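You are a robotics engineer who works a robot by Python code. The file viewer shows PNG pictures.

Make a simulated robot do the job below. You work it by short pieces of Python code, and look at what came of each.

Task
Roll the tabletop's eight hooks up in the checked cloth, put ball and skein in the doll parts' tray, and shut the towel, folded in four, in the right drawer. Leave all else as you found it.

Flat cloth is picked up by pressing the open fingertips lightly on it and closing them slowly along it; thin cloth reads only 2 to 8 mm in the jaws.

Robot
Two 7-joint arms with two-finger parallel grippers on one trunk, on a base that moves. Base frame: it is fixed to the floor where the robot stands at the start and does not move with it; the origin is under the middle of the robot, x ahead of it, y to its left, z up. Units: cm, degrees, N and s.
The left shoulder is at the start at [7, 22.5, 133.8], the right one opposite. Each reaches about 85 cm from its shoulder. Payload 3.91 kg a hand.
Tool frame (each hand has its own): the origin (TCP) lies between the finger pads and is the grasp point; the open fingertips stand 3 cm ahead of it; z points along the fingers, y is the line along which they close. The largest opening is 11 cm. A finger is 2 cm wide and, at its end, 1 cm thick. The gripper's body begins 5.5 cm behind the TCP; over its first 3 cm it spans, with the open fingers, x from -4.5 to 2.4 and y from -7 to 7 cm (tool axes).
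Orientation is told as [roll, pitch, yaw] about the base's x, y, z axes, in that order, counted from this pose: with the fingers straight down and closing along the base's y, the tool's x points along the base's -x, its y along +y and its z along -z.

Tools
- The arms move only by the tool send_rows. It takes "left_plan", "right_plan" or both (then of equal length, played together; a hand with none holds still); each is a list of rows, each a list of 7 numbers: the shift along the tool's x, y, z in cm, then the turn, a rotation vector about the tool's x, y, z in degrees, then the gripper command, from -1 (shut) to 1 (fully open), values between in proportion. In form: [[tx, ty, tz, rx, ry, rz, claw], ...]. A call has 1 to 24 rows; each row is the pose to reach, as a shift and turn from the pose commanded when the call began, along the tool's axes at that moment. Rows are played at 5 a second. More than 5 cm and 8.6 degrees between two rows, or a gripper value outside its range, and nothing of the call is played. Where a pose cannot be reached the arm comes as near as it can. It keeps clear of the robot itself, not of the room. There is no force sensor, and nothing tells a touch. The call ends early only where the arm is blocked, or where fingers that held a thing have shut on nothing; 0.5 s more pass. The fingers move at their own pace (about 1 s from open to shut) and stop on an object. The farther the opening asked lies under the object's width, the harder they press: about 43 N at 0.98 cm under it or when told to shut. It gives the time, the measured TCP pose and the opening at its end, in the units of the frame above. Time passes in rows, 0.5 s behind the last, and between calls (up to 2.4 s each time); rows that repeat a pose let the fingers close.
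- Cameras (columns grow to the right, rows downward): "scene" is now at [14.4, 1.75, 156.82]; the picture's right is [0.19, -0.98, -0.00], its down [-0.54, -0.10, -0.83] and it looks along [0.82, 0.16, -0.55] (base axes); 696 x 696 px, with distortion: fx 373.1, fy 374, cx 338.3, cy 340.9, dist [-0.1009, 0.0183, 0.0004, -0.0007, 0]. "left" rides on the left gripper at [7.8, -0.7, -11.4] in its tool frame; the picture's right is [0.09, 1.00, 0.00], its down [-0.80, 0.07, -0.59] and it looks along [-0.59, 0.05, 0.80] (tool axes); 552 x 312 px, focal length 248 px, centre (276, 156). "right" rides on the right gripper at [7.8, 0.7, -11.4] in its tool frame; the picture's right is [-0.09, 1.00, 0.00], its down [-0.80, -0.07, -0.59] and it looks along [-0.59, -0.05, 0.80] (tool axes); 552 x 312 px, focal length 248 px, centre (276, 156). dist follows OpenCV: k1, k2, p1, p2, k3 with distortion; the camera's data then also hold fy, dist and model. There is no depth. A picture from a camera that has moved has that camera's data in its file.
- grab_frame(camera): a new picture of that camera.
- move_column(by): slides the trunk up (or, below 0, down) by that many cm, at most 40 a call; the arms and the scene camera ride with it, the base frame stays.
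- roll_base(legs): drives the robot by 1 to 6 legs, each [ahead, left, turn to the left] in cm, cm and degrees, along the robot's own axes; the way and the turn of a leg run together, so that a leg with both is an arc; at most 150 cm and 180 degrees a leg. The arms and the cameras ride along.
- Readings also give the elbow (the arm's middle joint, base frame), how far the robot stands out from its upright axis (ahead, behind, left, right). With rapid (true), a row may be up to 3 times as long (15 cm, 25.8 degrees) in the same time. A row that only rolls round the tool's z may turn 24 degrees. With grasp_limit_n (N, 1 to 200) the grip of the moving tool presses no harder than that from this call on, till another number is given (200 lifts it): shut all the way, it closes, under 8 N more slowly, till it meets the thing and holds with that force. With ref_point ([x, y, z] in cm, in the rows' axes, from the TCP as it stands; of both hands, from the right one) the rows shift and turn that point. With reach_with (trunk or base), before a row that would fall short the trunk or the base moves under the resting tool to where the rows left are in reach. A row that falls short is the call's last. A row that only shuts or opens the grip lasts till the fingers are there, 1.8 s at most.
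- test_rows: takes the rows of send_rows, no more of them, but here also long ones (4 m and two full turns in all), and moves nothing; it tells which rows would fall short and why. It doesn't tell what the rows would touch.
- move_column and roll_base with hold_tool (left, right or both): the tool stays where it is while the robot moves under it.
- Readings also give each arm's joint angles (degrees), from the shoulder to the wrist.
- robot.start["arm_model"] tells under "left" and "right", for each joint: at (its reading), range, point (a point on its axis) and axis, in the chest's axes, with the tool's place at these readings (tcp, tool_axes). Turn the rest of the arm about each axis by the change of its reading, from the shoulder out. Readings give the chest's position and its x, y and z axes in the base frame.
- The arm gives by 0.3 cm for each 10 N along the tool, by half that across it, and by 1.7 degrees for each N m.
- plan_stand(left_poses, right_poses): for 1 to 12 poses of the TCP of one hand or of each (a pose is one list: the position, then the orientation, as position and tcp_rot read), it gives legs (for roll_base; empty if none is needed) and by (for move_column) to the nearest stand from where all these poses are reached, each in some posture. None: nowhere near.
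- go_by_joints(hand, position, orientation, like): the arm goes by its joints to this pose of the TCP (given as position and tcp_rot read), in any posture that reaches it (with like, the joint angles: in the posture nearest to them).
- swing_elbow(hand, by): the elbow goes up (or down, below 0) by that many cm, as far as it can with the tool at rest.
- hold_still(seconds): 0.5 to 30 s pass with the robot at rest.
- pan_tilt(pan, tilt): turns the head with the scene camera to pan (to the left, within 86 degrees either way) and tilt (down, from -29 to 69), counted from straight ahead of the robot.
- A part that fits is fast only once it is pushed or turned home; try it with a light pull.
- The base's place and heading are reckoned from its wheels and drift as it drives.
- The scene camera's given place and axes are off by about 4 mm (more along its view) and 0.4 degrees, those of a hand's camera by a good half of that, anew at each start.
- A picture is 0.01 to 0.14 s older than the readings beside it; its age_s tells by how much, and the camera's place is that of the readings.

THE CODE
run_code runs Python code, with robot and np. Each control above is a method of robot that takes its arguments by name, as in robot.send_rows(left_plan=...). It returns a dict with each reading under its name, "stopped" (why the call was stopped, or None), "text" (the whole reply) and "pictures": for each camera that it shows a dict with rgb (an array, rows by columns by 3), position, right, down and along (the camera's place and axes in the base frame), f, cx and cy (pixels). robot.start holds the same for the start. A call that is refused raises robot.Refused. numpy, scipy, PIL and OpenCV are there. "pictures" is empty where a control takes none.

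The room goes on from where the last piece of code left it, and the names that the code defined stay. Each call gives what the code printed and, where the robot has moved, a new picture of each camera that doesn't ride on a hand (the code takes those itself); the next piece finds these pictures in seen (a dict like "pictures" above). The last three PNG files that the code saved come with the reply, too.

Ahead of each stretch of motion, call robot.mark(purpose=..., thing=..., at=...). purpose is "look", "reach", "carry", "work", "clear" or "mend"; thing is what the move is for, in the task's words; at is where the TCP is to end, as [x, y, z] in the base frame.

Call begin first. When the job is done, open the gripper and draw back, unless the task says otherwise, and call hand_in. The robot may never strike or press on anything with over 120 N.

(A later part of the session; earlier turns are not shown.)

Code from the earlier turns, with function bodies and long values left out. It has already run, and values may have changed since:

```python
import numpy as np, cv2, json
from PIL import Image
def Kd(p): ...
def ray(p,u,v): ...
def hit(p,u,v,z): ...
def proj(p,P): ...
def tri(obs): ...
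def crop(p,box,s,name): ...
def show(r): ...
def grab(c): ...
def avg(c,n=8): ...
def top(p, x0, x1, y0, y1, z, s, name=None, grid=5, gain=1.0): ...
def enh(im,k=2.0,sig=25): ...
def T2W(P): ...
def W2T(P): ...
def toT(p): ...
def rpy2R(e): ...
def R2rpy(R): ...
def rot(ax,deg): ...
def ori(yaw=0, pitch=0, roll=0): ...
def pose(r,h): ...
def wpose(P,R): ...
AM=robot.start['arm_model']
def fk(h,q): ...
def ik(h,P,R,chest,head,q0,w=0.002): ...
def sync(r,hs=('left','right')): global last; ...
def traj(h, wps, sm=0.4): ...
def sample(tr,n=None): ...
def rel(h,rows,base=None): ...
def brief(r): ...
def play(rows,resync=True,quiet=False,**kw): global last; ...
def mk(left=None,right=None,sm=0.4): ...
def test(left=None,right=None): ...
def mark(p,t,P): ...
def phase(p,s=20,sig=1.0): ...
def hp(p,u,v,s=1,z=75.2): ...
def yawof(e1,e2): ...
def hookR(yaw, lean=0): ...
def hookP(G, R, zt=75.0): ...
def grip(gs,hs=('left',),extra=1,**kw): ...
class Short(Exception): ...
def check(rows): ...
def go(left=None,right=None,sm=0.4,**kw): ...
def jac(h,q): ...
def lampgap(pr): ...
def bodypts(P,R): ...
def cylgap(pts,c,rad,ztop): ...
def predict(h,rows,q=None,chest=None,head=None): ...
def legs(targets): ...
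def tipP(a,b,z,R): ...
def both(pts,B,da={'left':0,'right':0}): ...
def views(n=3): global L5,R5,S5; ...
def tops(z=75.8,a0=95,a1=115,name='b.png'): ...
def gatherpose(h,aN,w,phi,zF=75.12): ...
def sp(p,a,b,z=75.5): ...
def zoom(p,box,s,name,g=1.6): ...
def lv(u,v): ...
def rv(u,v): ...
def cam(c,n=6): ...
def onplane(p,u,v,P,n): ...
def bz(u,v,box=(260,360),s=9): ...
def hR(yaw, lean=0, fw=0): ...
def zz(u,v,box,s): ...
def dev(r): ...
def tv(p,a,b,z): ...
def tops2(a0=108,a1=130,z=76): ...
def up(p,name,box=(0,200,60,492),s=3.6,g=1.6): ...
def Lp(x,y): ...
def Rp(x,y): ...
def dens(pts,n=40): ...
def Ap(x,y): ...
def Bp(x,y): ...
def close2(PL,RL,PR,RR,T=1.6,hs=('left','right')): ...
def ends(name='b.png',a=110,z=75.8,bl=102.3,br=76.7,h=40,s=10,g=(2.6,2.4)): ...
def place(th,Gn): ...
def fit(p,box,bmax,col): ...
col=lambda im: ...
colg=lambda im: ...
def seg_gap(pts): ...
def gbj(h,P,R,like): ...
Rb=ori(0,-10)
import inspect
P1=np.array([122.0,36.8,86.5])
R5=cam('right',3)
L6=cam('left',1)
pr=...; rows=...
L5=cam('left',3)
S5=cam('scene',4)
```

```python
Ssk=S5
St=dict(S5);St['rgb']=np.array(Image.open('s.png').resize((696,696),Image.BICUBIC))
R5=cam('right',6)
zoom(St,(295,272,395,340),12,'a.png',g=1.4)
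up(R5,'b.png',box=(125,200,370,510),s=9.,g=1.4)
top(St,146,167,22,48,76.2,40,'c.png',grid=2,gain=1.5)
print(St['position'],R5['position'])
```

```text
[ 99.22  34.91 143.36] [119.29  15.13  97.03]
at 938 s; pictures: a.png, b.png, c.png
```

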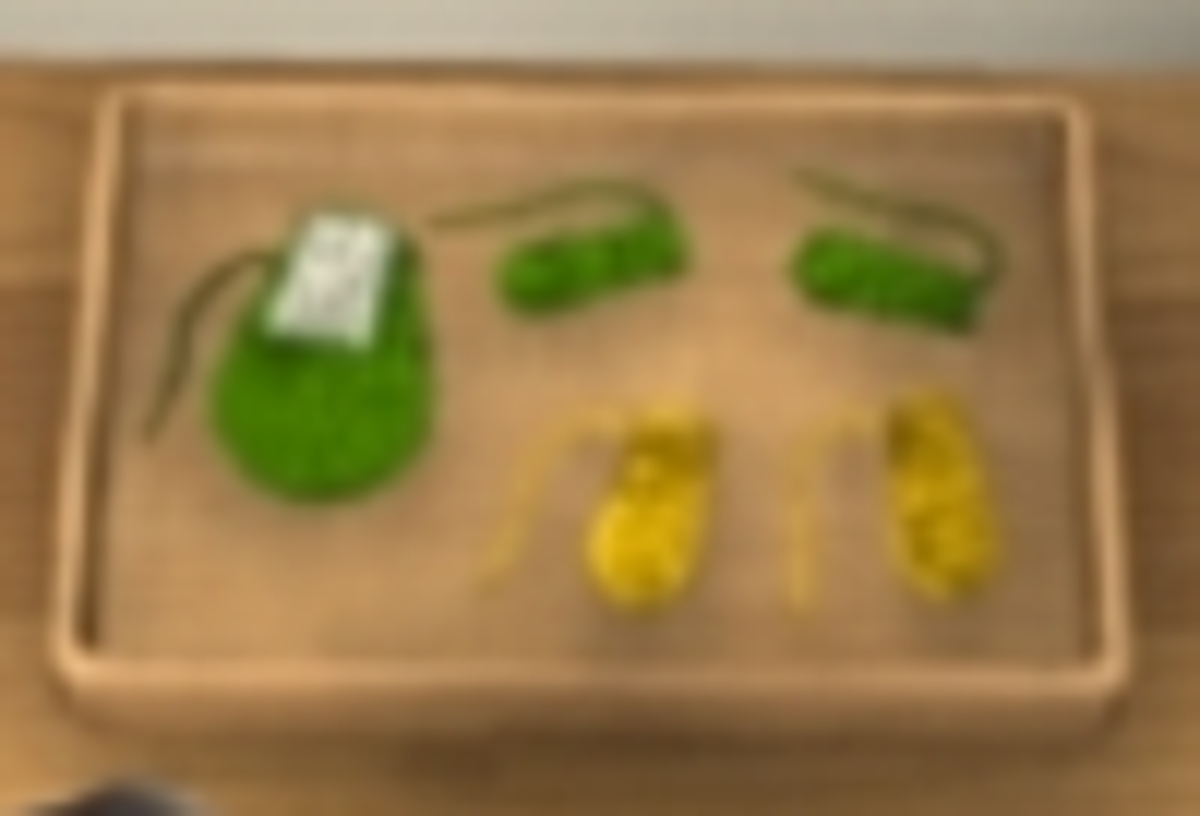

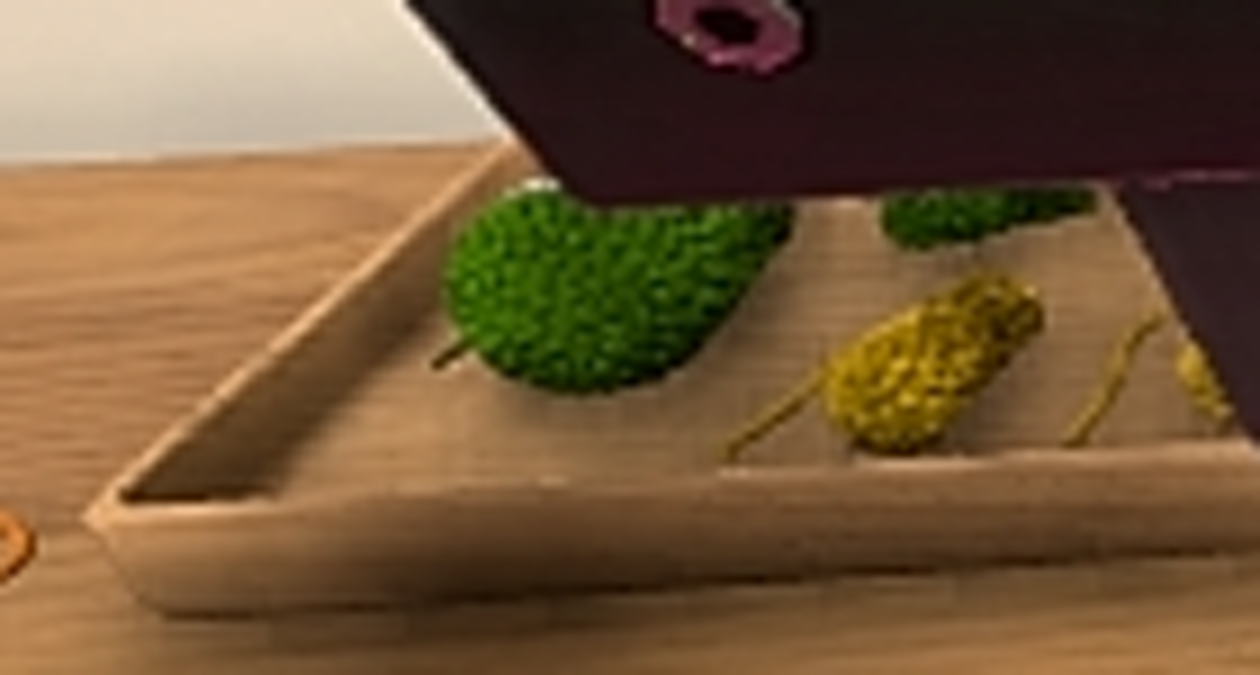

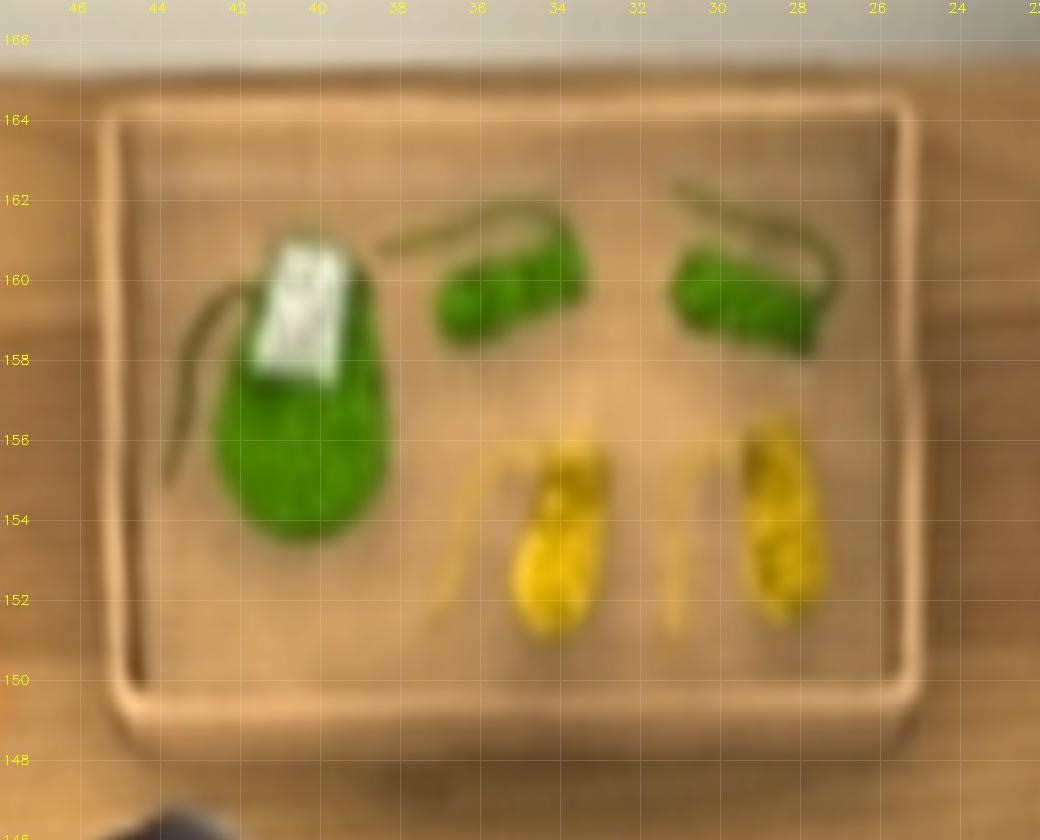

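```python
def unup(x,y,box,s): return box[3]-1-(x+.5)/s+.5, box[1]-1-(y+.5)/s+.5
bx=(0,260,60,492)
S6=cam('scene',6);L6=cam('left',3)
zoom(S6,(305,335,355,385),20,'c.png',g=2.)
up(L6,'a.png',box=bx,s=3.,g=1.8)
for x,y in[(555,440),(580,490),(625,540),(545,608),(538,570)]:
    u,v=unup(x,y,bx,3.);d=ray(L6,u,v);o=L6['position']
    pts=[o+d*t for t in(14,16,18,20,22)]
    print((x,y),[(p.round(1).tolist(),((proj(S6,p)[0]-[305,335])*20).round(0).tolist()) for p in pts])
```

```text
(555, 440) [([133.7, 39.1, 90.4], [287.0, 332.0]), ([135.1, 39.4, 89.0], [268.0, 281.0]), ([136.5, 39.7, 87.6], [249.0, 232.0]), ([138.0, 40.0, 86.3], [232.0, 187.0]), ([139.4, 40.3, 84.9], [215.0, 144.0])]
(580, 490) [([133.1, 38.5, 89.7], [350.0, 431.0]), ([134.5, 38.8, 88.3], [338.0, 390.0]), ([135.8, 39.0, 86.8], [326.0, 352.0]), ([137.2, 39.2, 85.3], [314.0, 316.0]), ([138.5, 39.5, 83.9], [304.0, 282.0])]
(625, 540) [([132.6, 37.6, 89.2], [454.0, 525.0]), ([133.8, 37.8, 87.6], [452.0, 495.0]), ([135.1, 37.9, 86.1], [451.0, 466.0]), ([136.4, 38.0, 84.5], [450.0, 440.0]), ([137.6, 38.1, 83.0], [448.0, 414.0])]
(545, 608) [([131.5, 38.9, 88.5], [301.0, 669.0]), ([132.6, 39.2, 86.9], [283.0, 654.0]), ([133.7, 39.5, 85.2], [266.0, 640.0]), ([134.8, 39.8, 83.6], [250.0, 627.0]), ([135.9, 40.1, 82.0], [235.0, 615.0])]
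(538, 570) [([132.0, 39.1, 88.9], [279.0, 597.0]), ([133.2, 39.4, 87.3], [259.0, 575.0]), ([134.3, 39.8, 85.7], [239.0, 554.0]), ([135.5, 40.1, 84.1], [221.0, 534.0]), ([136.7, 40.4, 82.6], [204.0, 515.0])]
at 938 s; pictures: c.png, a.png
```

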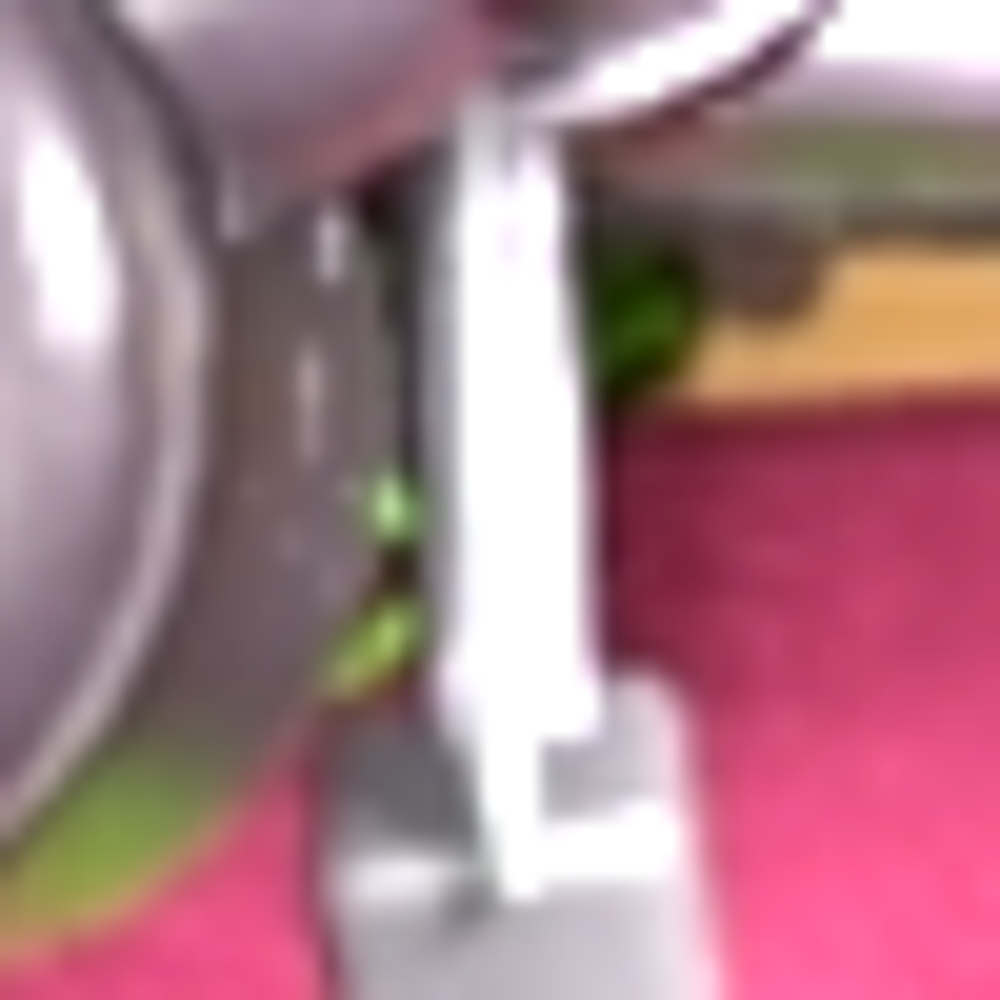

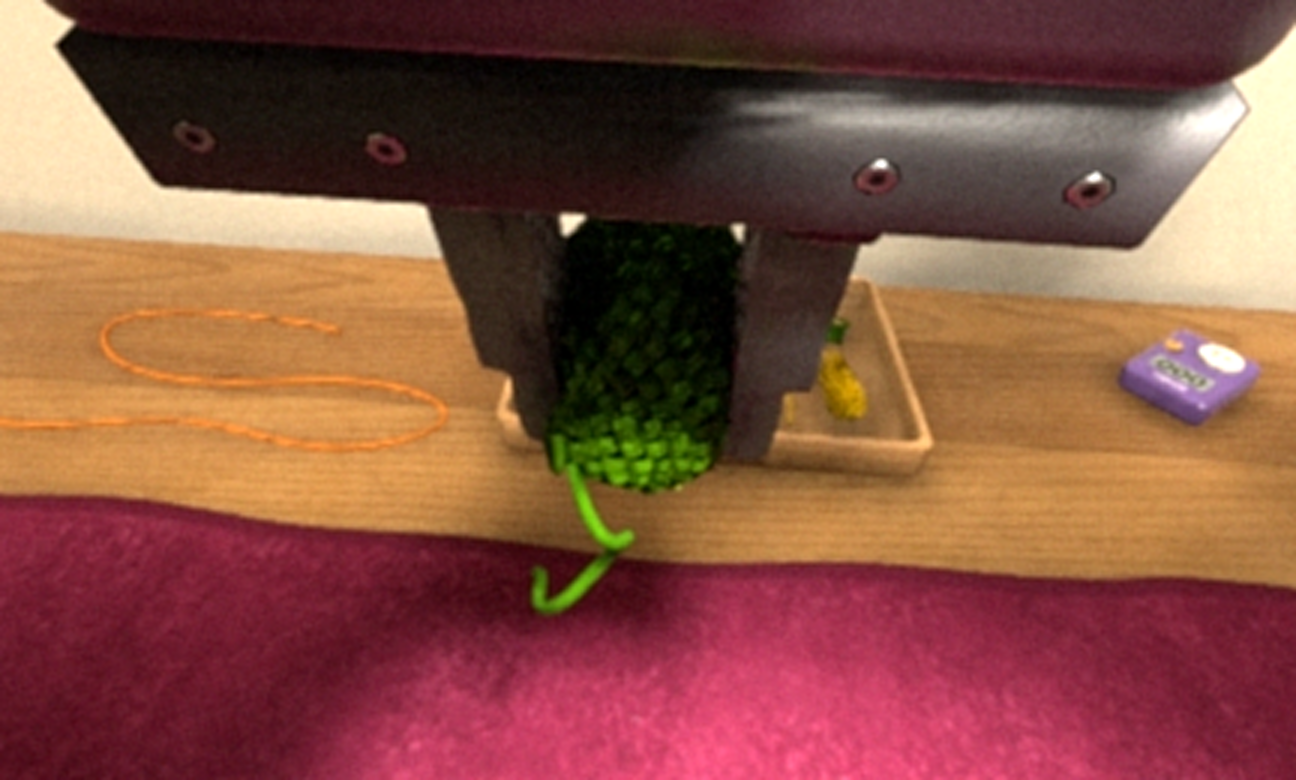

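```python
Rt=ori(0,-22);Pt=np.array([151.9,37.3,80.4])
mark('carry','ball',Pt)
r=go(left=[dict(p=[150,37.6,90.5],R=Rt,g=3,T=1.),dict(p=[153.3,37.6,86.5],R=Rt,T=.6),dict(p=[153.2,37.5,83],R=Rt,T=.7),dict(p=Pt,R=Rt,T=.7)],resync=False)
L5=cam('left',3);up(L5,'a.png',box=(0,260,60,492),s=3.,g=1.8)
R5=cam('right',6);up(R5,'b.png',box=(105,220,340,530),s=7.,g=1.4)
```

```text
left [151.93  37.22  80.36] rpy [  0.2 -22.   -0. ] w 3.1 q [34.6, -9.2, -28.7, 55.1, 4.7, -70.1, 24.2] elb [112.  53. 100.]
right [130.39  14.34  88.97] rpy [ -0.  -20.    1.3] w 6.01 q [-13.1, 0.6, -0.8, 127.8, -0.4, -94.5, 1.6] elb [90. 13. 94.]
t 942.1 chest [ 87.71  35.32 123.44] head 1.6 stopped None
at 942 s; pictures: scene, a.png, b.png
```

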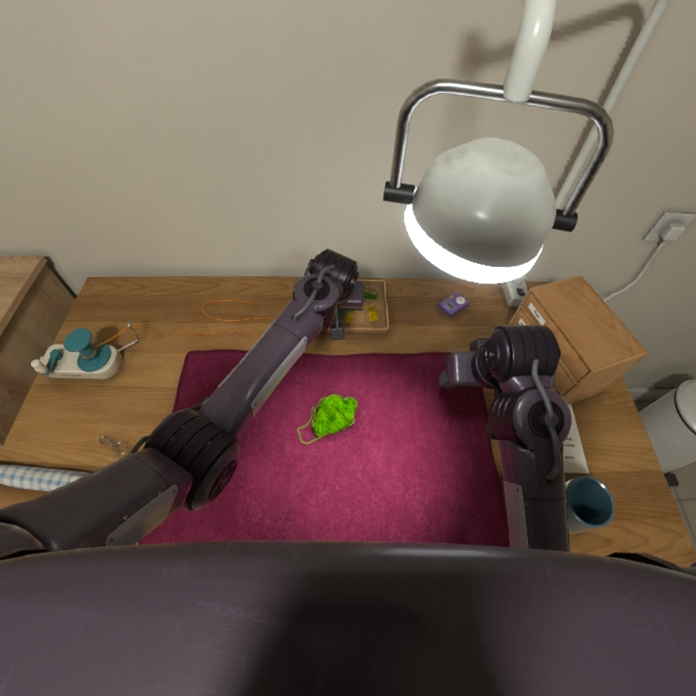

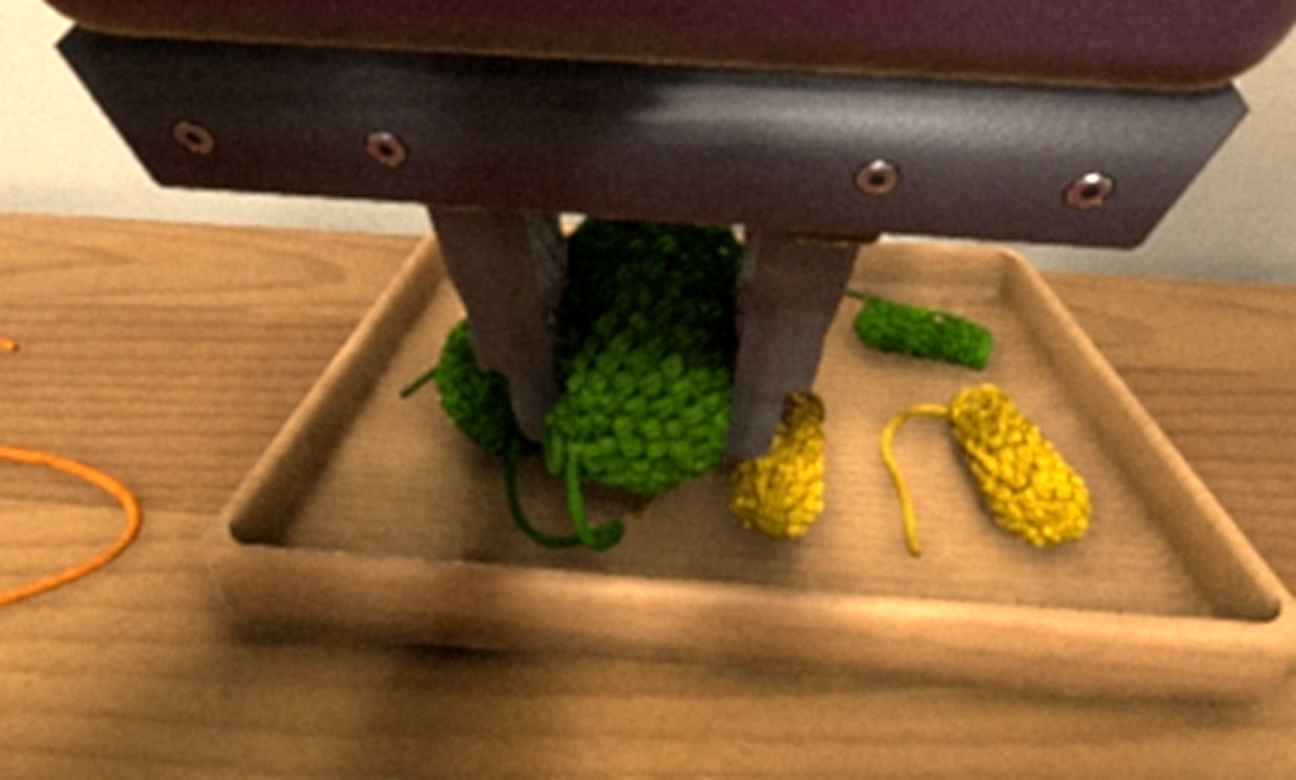

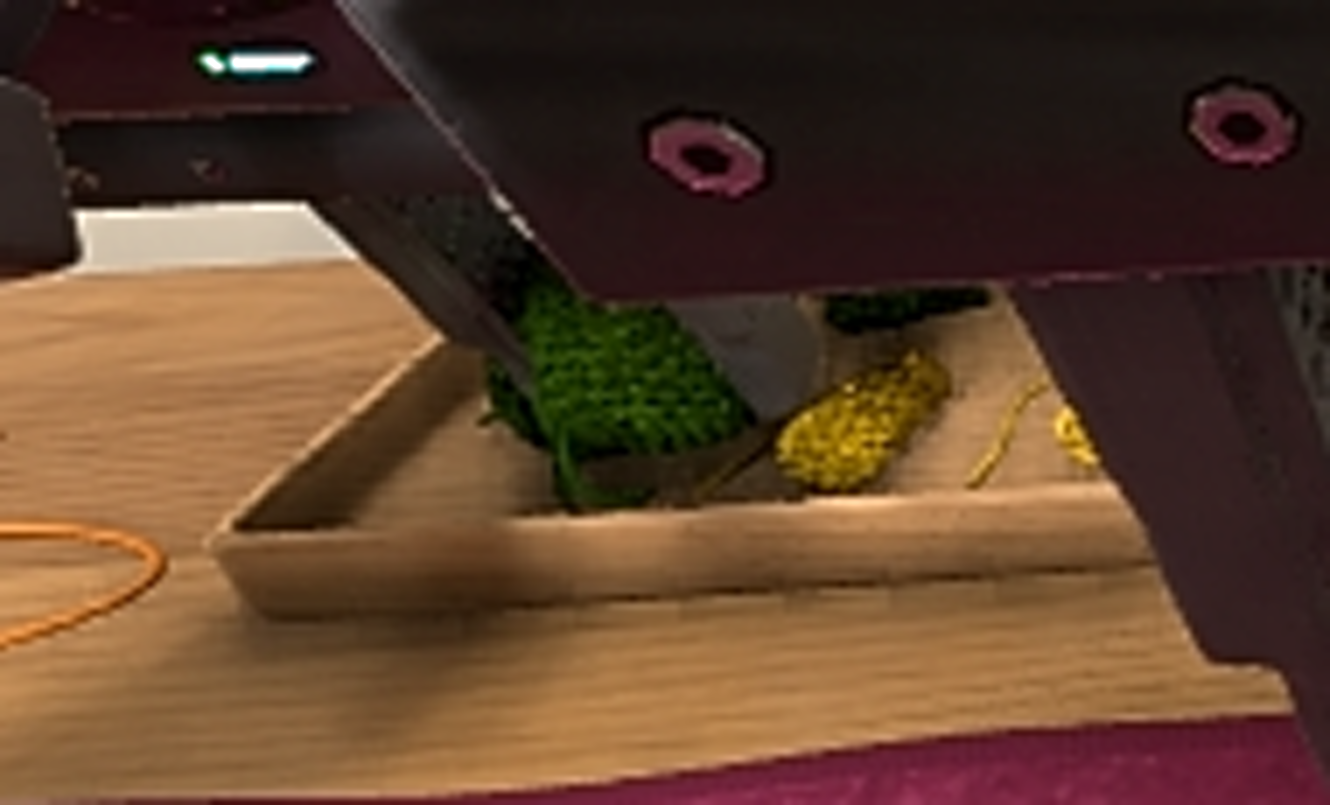

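```python
for n,x,y,z in[('rim',640,574,77.2),('rimL',235,540,77.2),('rimR',1280,615,77.2),('foot',778,500,76.4),('foot2',1045,505,76.4),('leg2end',980,405,76.3),('arm2L',875,325,76.1),('arm2R',985,350,76.1),('bodyL',440,370,77.4)]:
    print(n,hit(L5,*unup(x,y,bx,3.),z).round(1))
S5=cam('scene',6);top(S5,118,138,27,48,77.3,40,'c.png',grid=2,gain=1.)
top(L5,146,167,22,48,76.4,40,'b.png',grid=2,gain=1.8)
```

```text
rim [149.1  37.1  77.2]
rimL [149.   44.4  77.2]
rimR [149.4  26.1  77.2]
foot [151.9  34.4  76.4]
foot2 [152.4  28.7  76.4]
leg2end [155.9  29.   76.3]
arm2L [159.7  30.9  76.1]
arm2R [158.8  28.   76.1]
bodyL [154.2  42.3  77.4]
at 942 s; pictures: c.png, b.png
```

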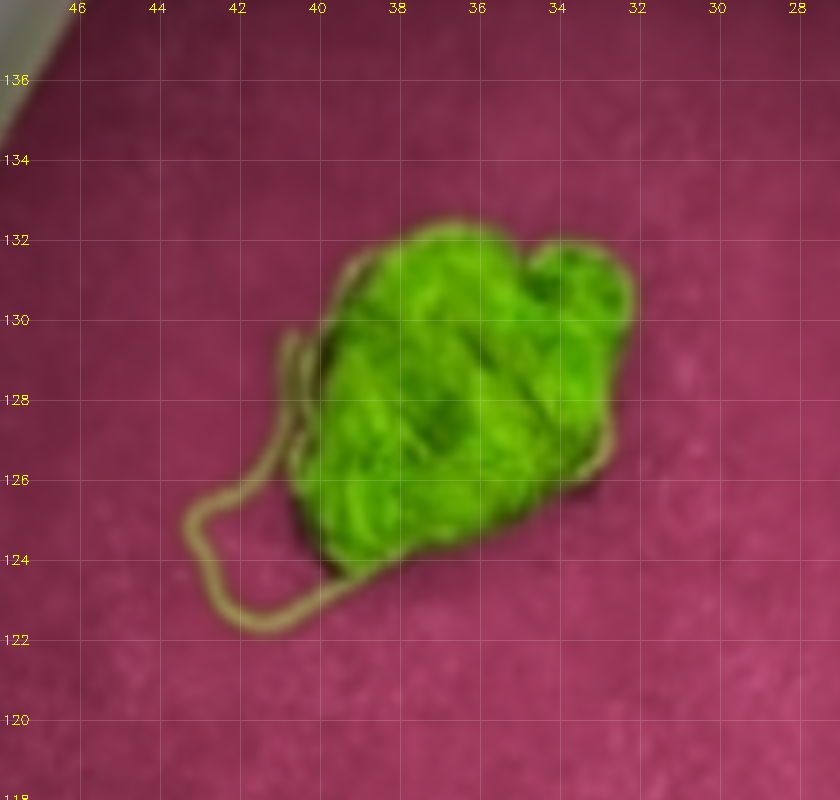

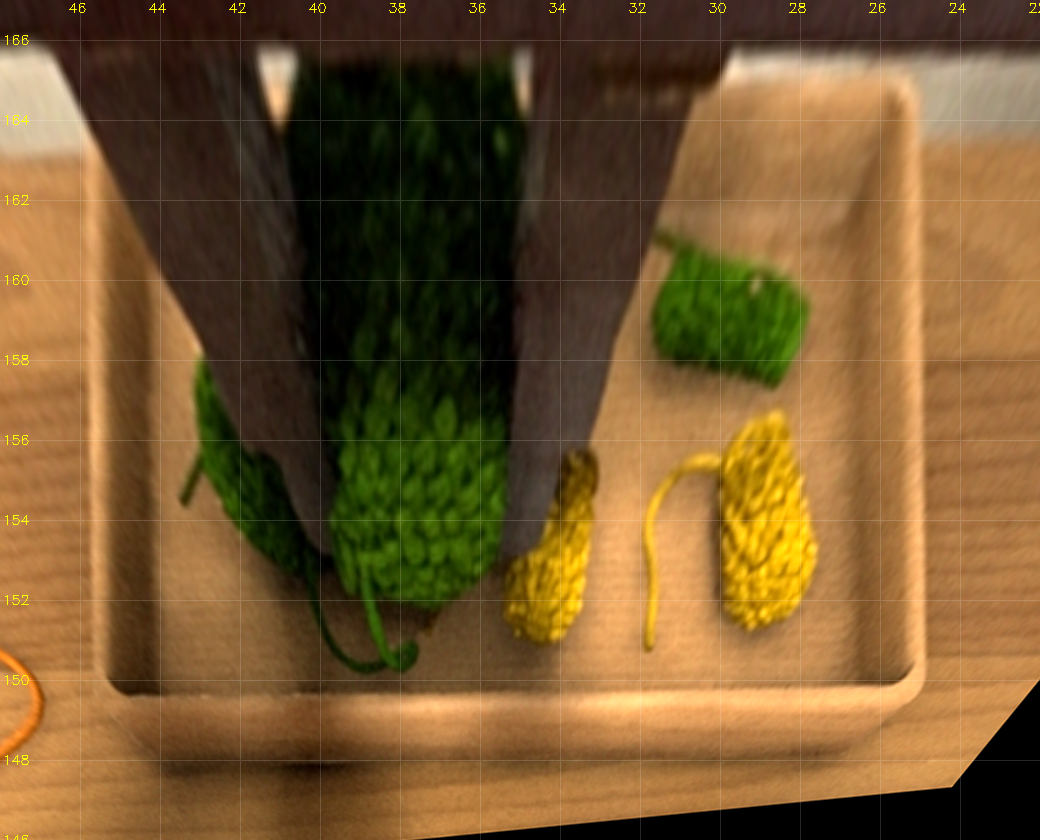

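```python
mark('clear','ball',[146,37.2,89])
r=go(left=[dict(p=[151.5,37.3,80.5],R=Rt,g=4.2,T=.6),dict(p=[151.3,37.3,80.8],R=Rt,g=6.6,T=1.0),dict(p=[151.3,37.3,81.0],R=Rt,g=7.0,T=.5),dict(p=[149.8,37.3,85],R=Rt,g=7.2,T=.7),dict(p=[145.5,37.2,89.5],R=Rt,g=8.5,T=.6)],resync=False)
L5=cam('left',3);up(L5,'a.png',box=(0,260,60,492),s=3.,g=1.8)
R5=cam('right',6);up(R5,'b.png',box=(105,220,340,530),s=7.,g=1.4)
```

```text
left [145.52  37.13  89.44] rpy [ -0.1 -22.2   0.1] w 8.56 q [26.4, -3.4, -33.4, 84.8, 7.3, -89.7, 24.9] elb [109.  56.  97.]
right [130.42  14.35  88.96] rpy [ -0.  -20.    1.3] w 6.01 q [-13.1, 0.6, -0.8, 127.7, -0.4, -94.5, 1.6] elb [90. 13. 94.]
t 946.7 chest [ 87.7   35.33 123.44] head 1.6 stopped None
at 947 s; pictures: scene, a.png, b.png
```

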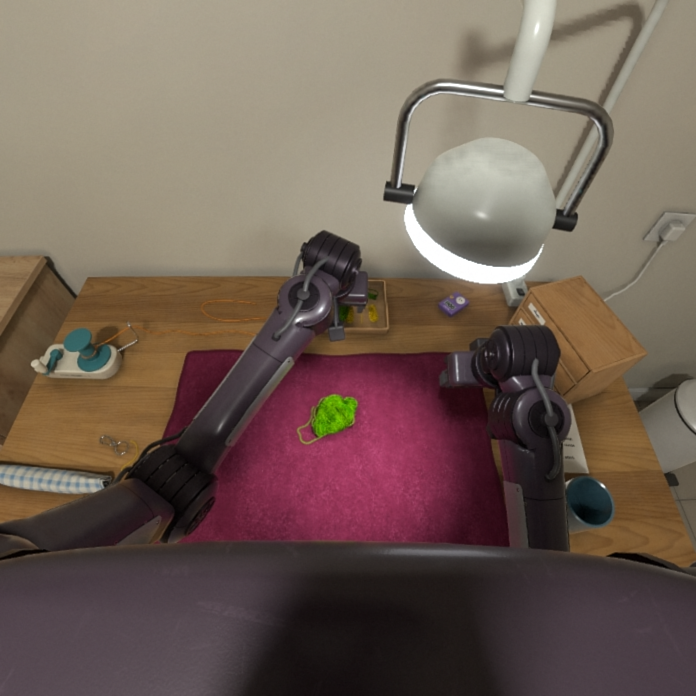

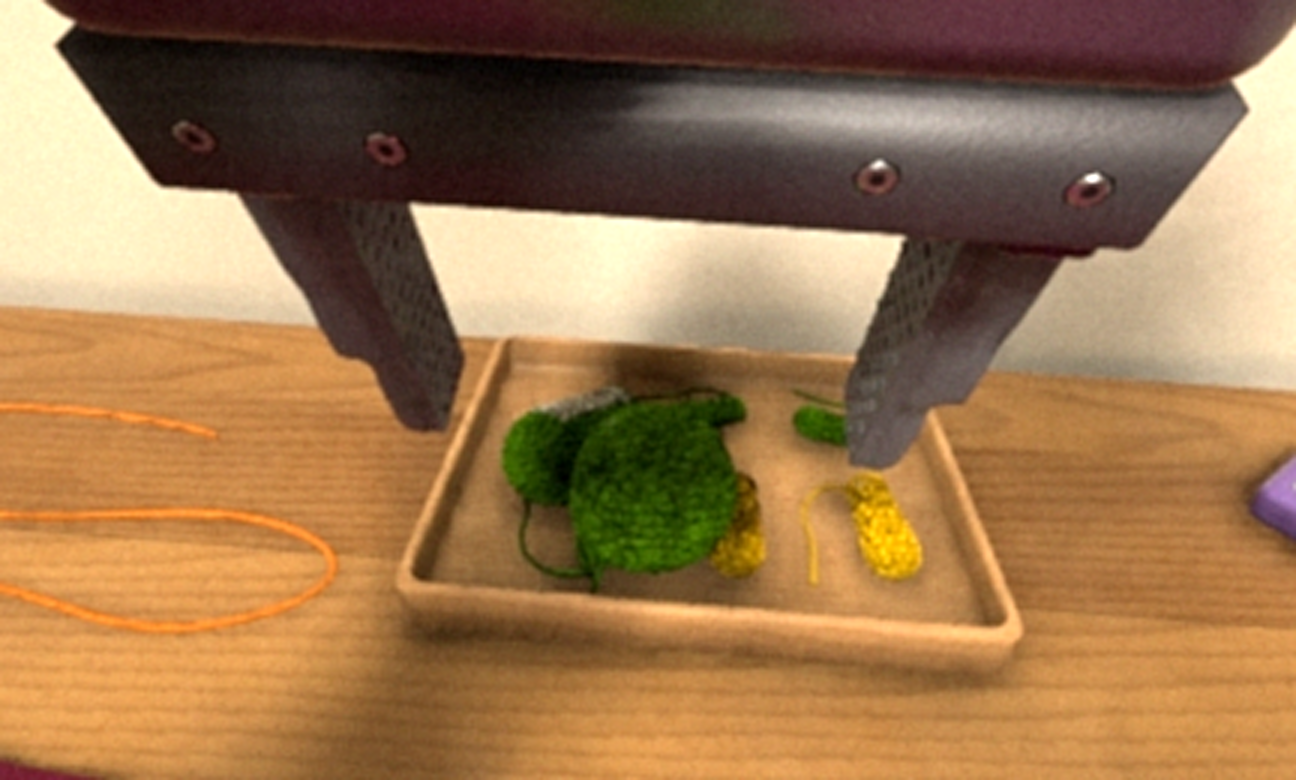

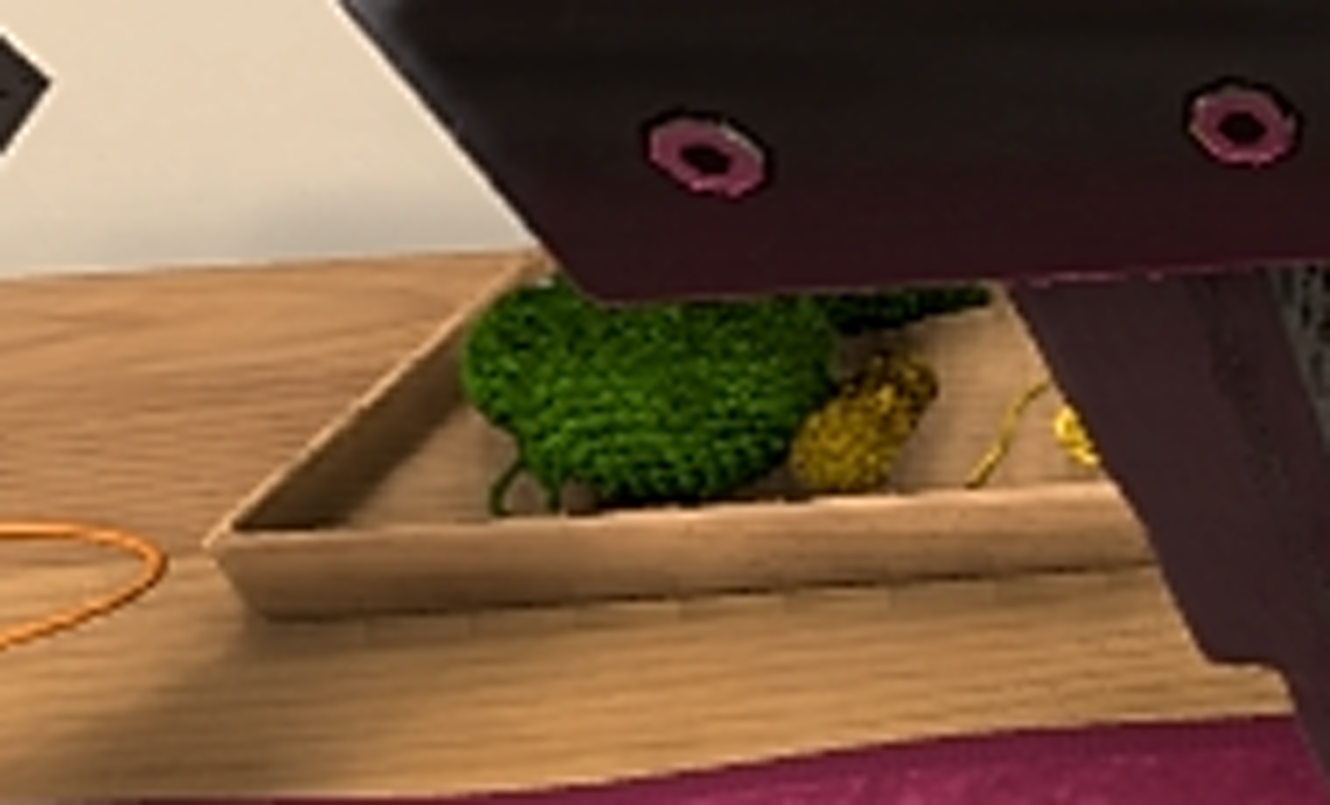

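```python
Lt=L5
top(Lt,146,167,22,48,77.0,40,'b.png',grid=2,gain=1.8)
up(Lt,'a.png',box=(50,160,180,380),s=7.,g=2.2)
```

```text
at 947 s; pictures: b.png, a.png
```

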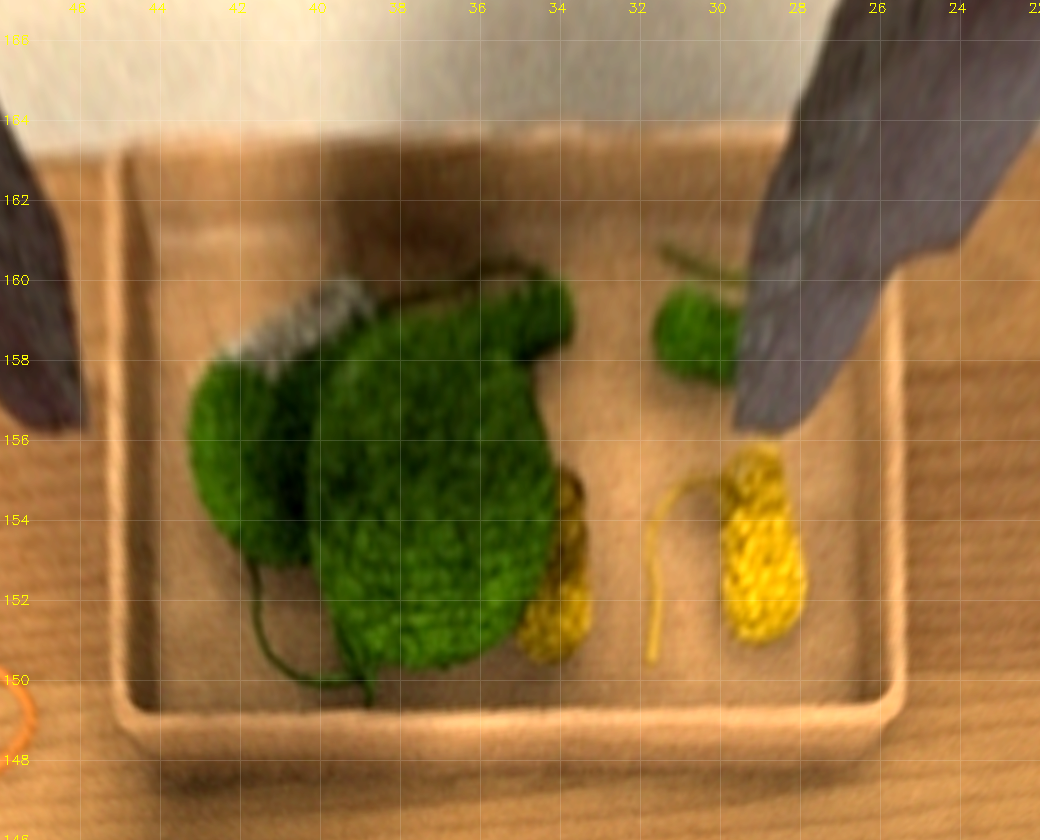

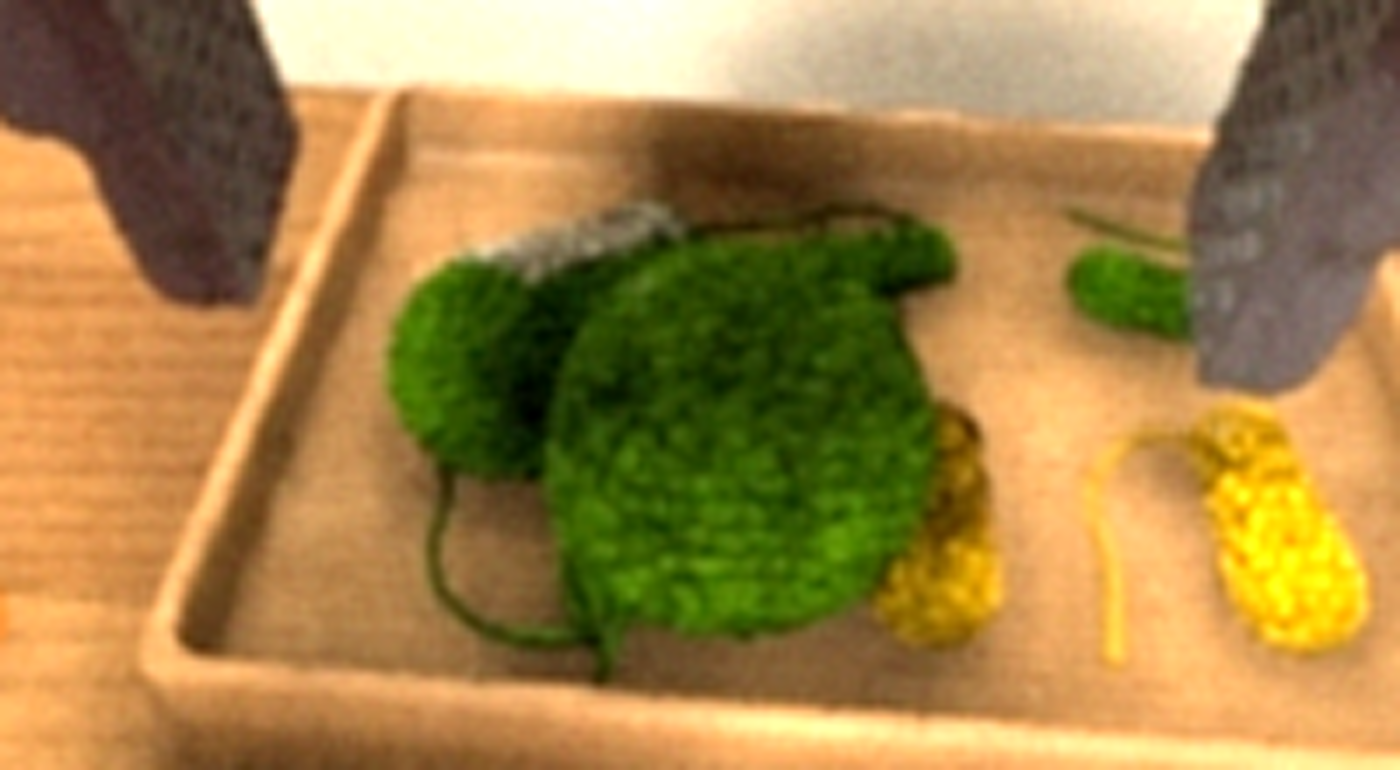

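```python
Rs=ori(-35,-10);Ps=np.array([127.6,36.6,78.9])
wl=[dict(p=[141,47,90],R=ori(0,-20),g=6,T=.7),dict(p=[135,62,89],R=ori(0,-15),g=4,T=.9)]
wr=[dict(p=[129.5,20,88],R=ori(-10,-17),g=8,T=.7),dict(p=[126.6,35.5,86.5],R=Rs,g=10,T=1.1)]
rows=mk(wl,wr);check(rows)
for h in rows:
    pr=predict(h,rows[h]);print(h,round(lampgap(pr),1),pr[-1][0].round(0),pr[-1][1].round(0).tolist())
rows=mk(right=wr+[dict(p=Ps,R=Rs,T=.8),dict(p=Ps+[1,0,9],R=Rs,T=.8),dict(p=[154,30.5,88],R=ori(0,-25),T=1.5),dict(p=[156,30.2,80.5],R=ori(0,-25),T=1.)]);check(rows)
pr=predict('right',rows['right']);print(round(lampgap(pr),1),pr[-1][0].round(0))
print(AM['left'].keys()); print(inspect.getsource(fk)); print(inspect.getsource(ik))
```

```text
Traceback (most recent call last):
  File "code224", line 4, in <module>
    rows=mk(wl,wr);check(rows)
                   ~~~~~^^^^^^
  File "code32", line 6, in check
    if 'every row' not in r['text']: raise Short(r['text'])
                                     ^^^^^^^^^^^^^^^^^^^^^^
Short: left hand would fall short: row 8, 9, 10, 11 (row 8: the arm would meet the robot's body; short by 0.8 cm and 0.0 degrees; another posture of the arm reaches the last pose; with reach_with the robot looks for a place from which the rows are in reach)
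at 947 s; pictures: scene
```

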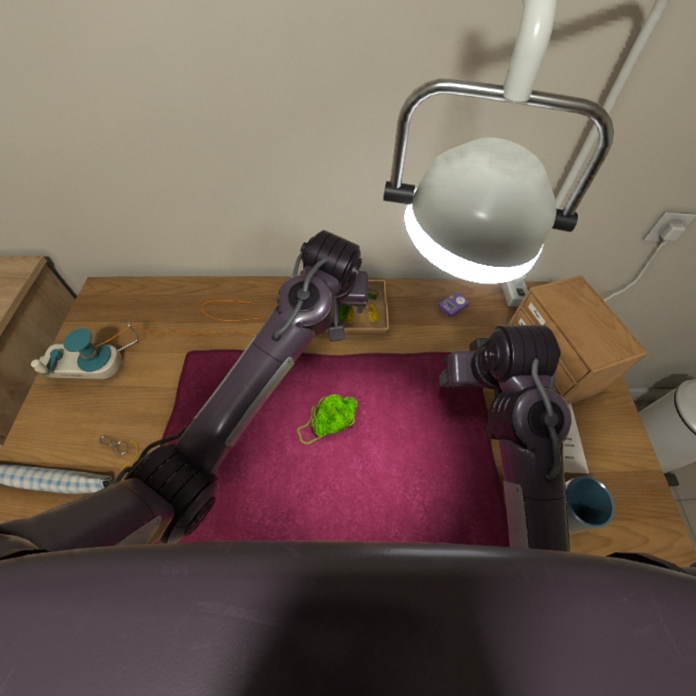

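```python
def tr(left=None,right=None):
    rows=mk(left,right)
    try: check(rows);s='ok'
    except Short as e: s=str(e)[:260]
    out=[s]
    for h in rows:
        pr=predict(h,rows[h]);out+=[h,round(lampgap(pr),1),pr[-1][0].round(0).tolist(),'elb',pr[-1][1][3].round(0).tolist(),'wr',pr[-1][1][5].round(0).tolist()]
    print(*out)
tr(wl,None);tr(None,wr)
wl2=[dict(p=[141,50,90],R=ori(0,-20),g=6,T=.7),dict(p=[136,68,89],R=ori(0,-15),g=4,T=1.1)]
tr(wl2,wr)
tr(None,wr+[dict(p=Ps,R=Rs,T=.8),dict(p=Ps+[1,0,9],R=Rs,T=.8)])
print(AM['left'].keys())
```

```text
left hand would fall short: row 8, 9, 10 (row 8: the arm would meet the robot's body; short by 3.6 cm and 1.0 degrees; another posture of the arm reaches the last pose; with reach_with the robot looks for a place from which the rows are in reach) left 18.4 [3.0, -2.0, 6.0, 113.0, -1.0, -101.0, -7.0] elb [97.0, 57.0, 94.0] wr [130.0, 62.0, 107.0]
ok right 14.5 [7.0, 8.0, -46.0, 112.0, 14.0, -105.0, 69.0] elb [100.0, 10.0, 94.0] wr [123.0, 36.0, 105.0]
left hand would fall short: row 7, 8, 9, 10, 11 (row 7: the arm would meet the robot's body; short by 1.1 cm and 0.0 degrees; another posture of the arm reaches the last pose; with reach_with the robot looks for a place from which the rows are in reach) left 18.5 [7.0, -3.0, 17.0, 109.0, -4.0, -101.0, -15.0] elb [99.0, 57.0, 94.0] wr [131.0, 68.0, 107.0] right 14.5 [7.0, 8.0, -46.0, 112.0, 14.0, -105.0, 69.0] elb [100.0, 10.0, 94.0] wr [123.0, 36.0, 105.0]
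right hand would fall short: row 16, 17, 18, 19 (row 16: the arm would meet the other arm; short by 1.8 cm and 0.0 degrees; the last pose is in reach with the trunk moved by 10.0 cm; with reach_with the robot looks for a place from which the rows are in reach) right 14.1 [11.0, 5.0, -45.0, 108.0, 13.0, -107.0, 68.0] elb [102.0, 12.0, 94.0] wr [125.0, 37.0, 107.0]
dict_keys(['at', 'range', 'point', 'axis', 'slides', 'tcp', 'tool_axes'])
at 947 s; pictures: scene
```

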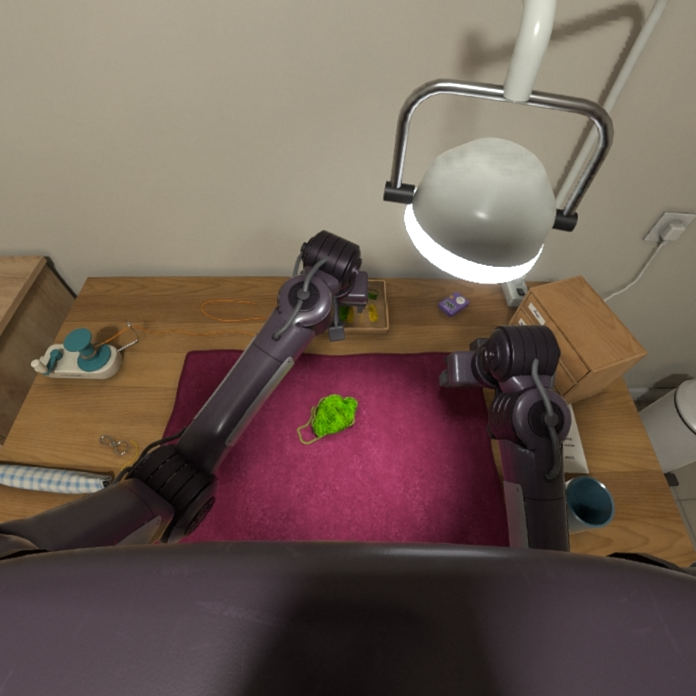

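```python
for A,pit in((141,-12),(143,-15),(140,-5)):
    wl=[dict(p=[144,50,89.5],R=ori(0,-18),g=6,T=.8),dict(p=[A,66,88],R=ori(0,pit),g=4,T=1.0)]
    tr(wl,wr)
print(AM['left']['point'],AM['left']['at'])
```

```text
left hand would fall short: row 8, 9, 10, 11 (row 8: the arm would meet the robot's body; short by 0.8 cm and 0.0 degrees; another posture of the arm reaches the last pose; with reach_with the robot looks for a place from which the rows are in reach) left 18.5 [16.0, -0.0, 12.0, 96.0, -5.0, -100.0, -8.0] elb [104.0, 58.0, 95.0] wr [137.0, 66.0, 107.0] right 14.5 [7.0, 8.0, -46.0, 112.0, 14.0, -105.0, 69.0] elb [100.0, 10.0, 94.0] wr [123.0, 36.0, 105.0]
left hand would fall short: row 10, 11 (row 10: the arm would meet the robot's body; short by 0.9 cm and 0.0 degrees; another posture of the arm reaches the last pose; with reach_with the robot looks for a place from which the rows are in reach) left 18.5 [18.0, -0.0, 12.0, 93.0, -6.0, -96.0, -8.0] elb [105.0, 58.0, 96.0] wr [138.0, 66.0, 106.0] right 14.5 [7.0, 8.0, -46.0, 112.0, 14.0, -105.0, 69.0] elb [100.0, 10.0, 94.0] wr [123.0, 36.0, 105.0]
left hand would fall short: row 8, 9, 10, 11 (row 8: the arm would meet the robot's body; short by 3.3 cm and 3.0 degrees; another posture of the arm reaches the last pose; with reach_with the robot looks for a place from which the rows are in reach) left 18.5 [18.0, 1.0, 10.0, 93.0, -5.0, -107.0, -8.0] elb [105.0, 59.0, 96.0] wr [138.0, 66.0, 107.0] right 14.5 [7.0, 8.0, -46.0, 112.0, 14.0, -105.0, 69.0] elb [100.0, 10.0, 94.0] wr [123.0, 36.0, 105.0]
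[[6.51, 15.47, 0.05], [6.51, 22.47, 0.05], [6.89, 22.48, -8.94], [9.66, 23.15, -29.84], [36.81, 32.07, -29.81], [44.18, 33.3, -29.27], [44.22, 33.3, -34.77]] [2.19, 0.09, 18.2, 91.76, -8.7, -93.78, -9.48]
at 947 s; pictures: scene
```

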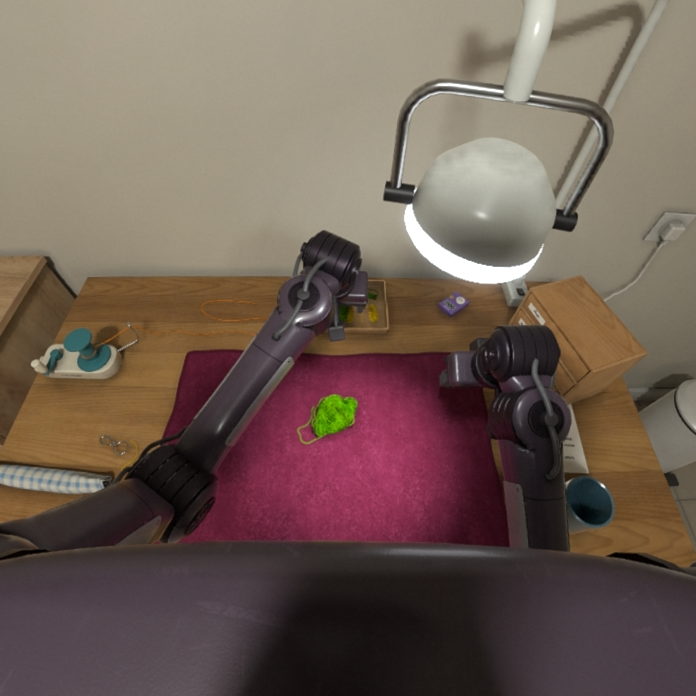

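```python
mark('clear','ball',[141,66,88])
r=robot.swing_elbow(hand='left',by=5);sync(r);brief(r)
wl=[dict(p=[144,50,89.5],R=ori(0,-18),g=6,T=.8),dict(p=[141,66,88],R=ori(0,-12),g=4,T=1.0)]
tr(wl,wr)
```

```text
left [145.57  37.15  89.45] rpy [ -0.1 -22.3   0.1] w 8.56 q [41.6, -0.8, -30.3, 71.4, -78.8, -80.4, 106.6] elb [115.  57. 102.]
right [130.42  14.37  88.96] rpy [ -0.  -20.    1.3] w 6.01 q [-13.1, 0.6, -0.8, 127.8, -0.4, -94.5, 1.6] elb [90. 13. 94.]
t 948.7 chest [ 87.75  35.35 123.41] head 1.6 stopped None
left hand would fall short: row 8, 9, 10, 11 (row 8: the arm would meet the robot's body; short by 0.8 cm and 0.0 degrees; another posture of the arm reaches the last pose; with reach_with the robot looks for a place from which the rows are in reach) left 20.8 [31.0, -12.0, 39.0, 85.0, -82.0, -110.0, 44.0] elb [110.0, 54.0, 99.0] wr [137.0, 66.0, 107.0] right 14.5 [7.0, 8.0, -46.0, 112.0, 14.0, -105.0, 69.0] elb [100.0, 10.0, 94.0] wr [123.0, 36.0, 105.0]
at 949 s; pictures: scene
```

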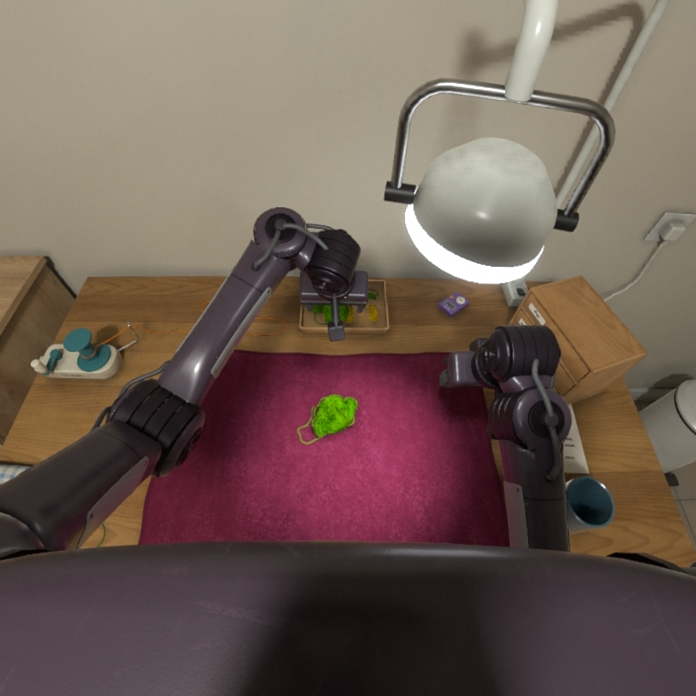

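```python
S5=cam('scene',6);R5=cam('right',4)
top(S5,98,166,-28,80,75.2,13,'c.png',grid=5,gain=1.4)
up(R5,'b.png',box=(0,312,0,552),s=2.5,g=1.5)
bf=(0,312,0,552)
for n,x,y,z in[('chest near bottom',1295,672,75),('chest far bottom',945,395,75),('towel corner',845,480,75.2)]:
    print(n,hit(R5,*unup(x,y,bf,2.5),z).round(1))
for n,u,v in[('top near-left',590,369),('top far-left',529,286),('top near-right',646,352)]:
    print(n,[hit(S5,u,v,z).round(1).tolist() for z in(88,92,96)])
```

```text
chest near bottom [131.3  -7.3  75. ]
chest far bottom [150.1  -1.9  75. ]
towel corner [142.8   6.3  75.2]
top near-left [[132.8, -9.4, 88.0], [130.4, -6.2, 92.0], [127.9, -3.0, 96.0]]
top far-left [[152.6, -3.2, 88.0], [148.7, -0.5, 92.0], [144.9, 2.3, 96.0]]
top near-right [[136.7, -22.4, 88.0], [134.0, -18.3, 92.0], [131.3, -14.1, 96.0]]
at 949 s; pictures: c.png, b.png
```

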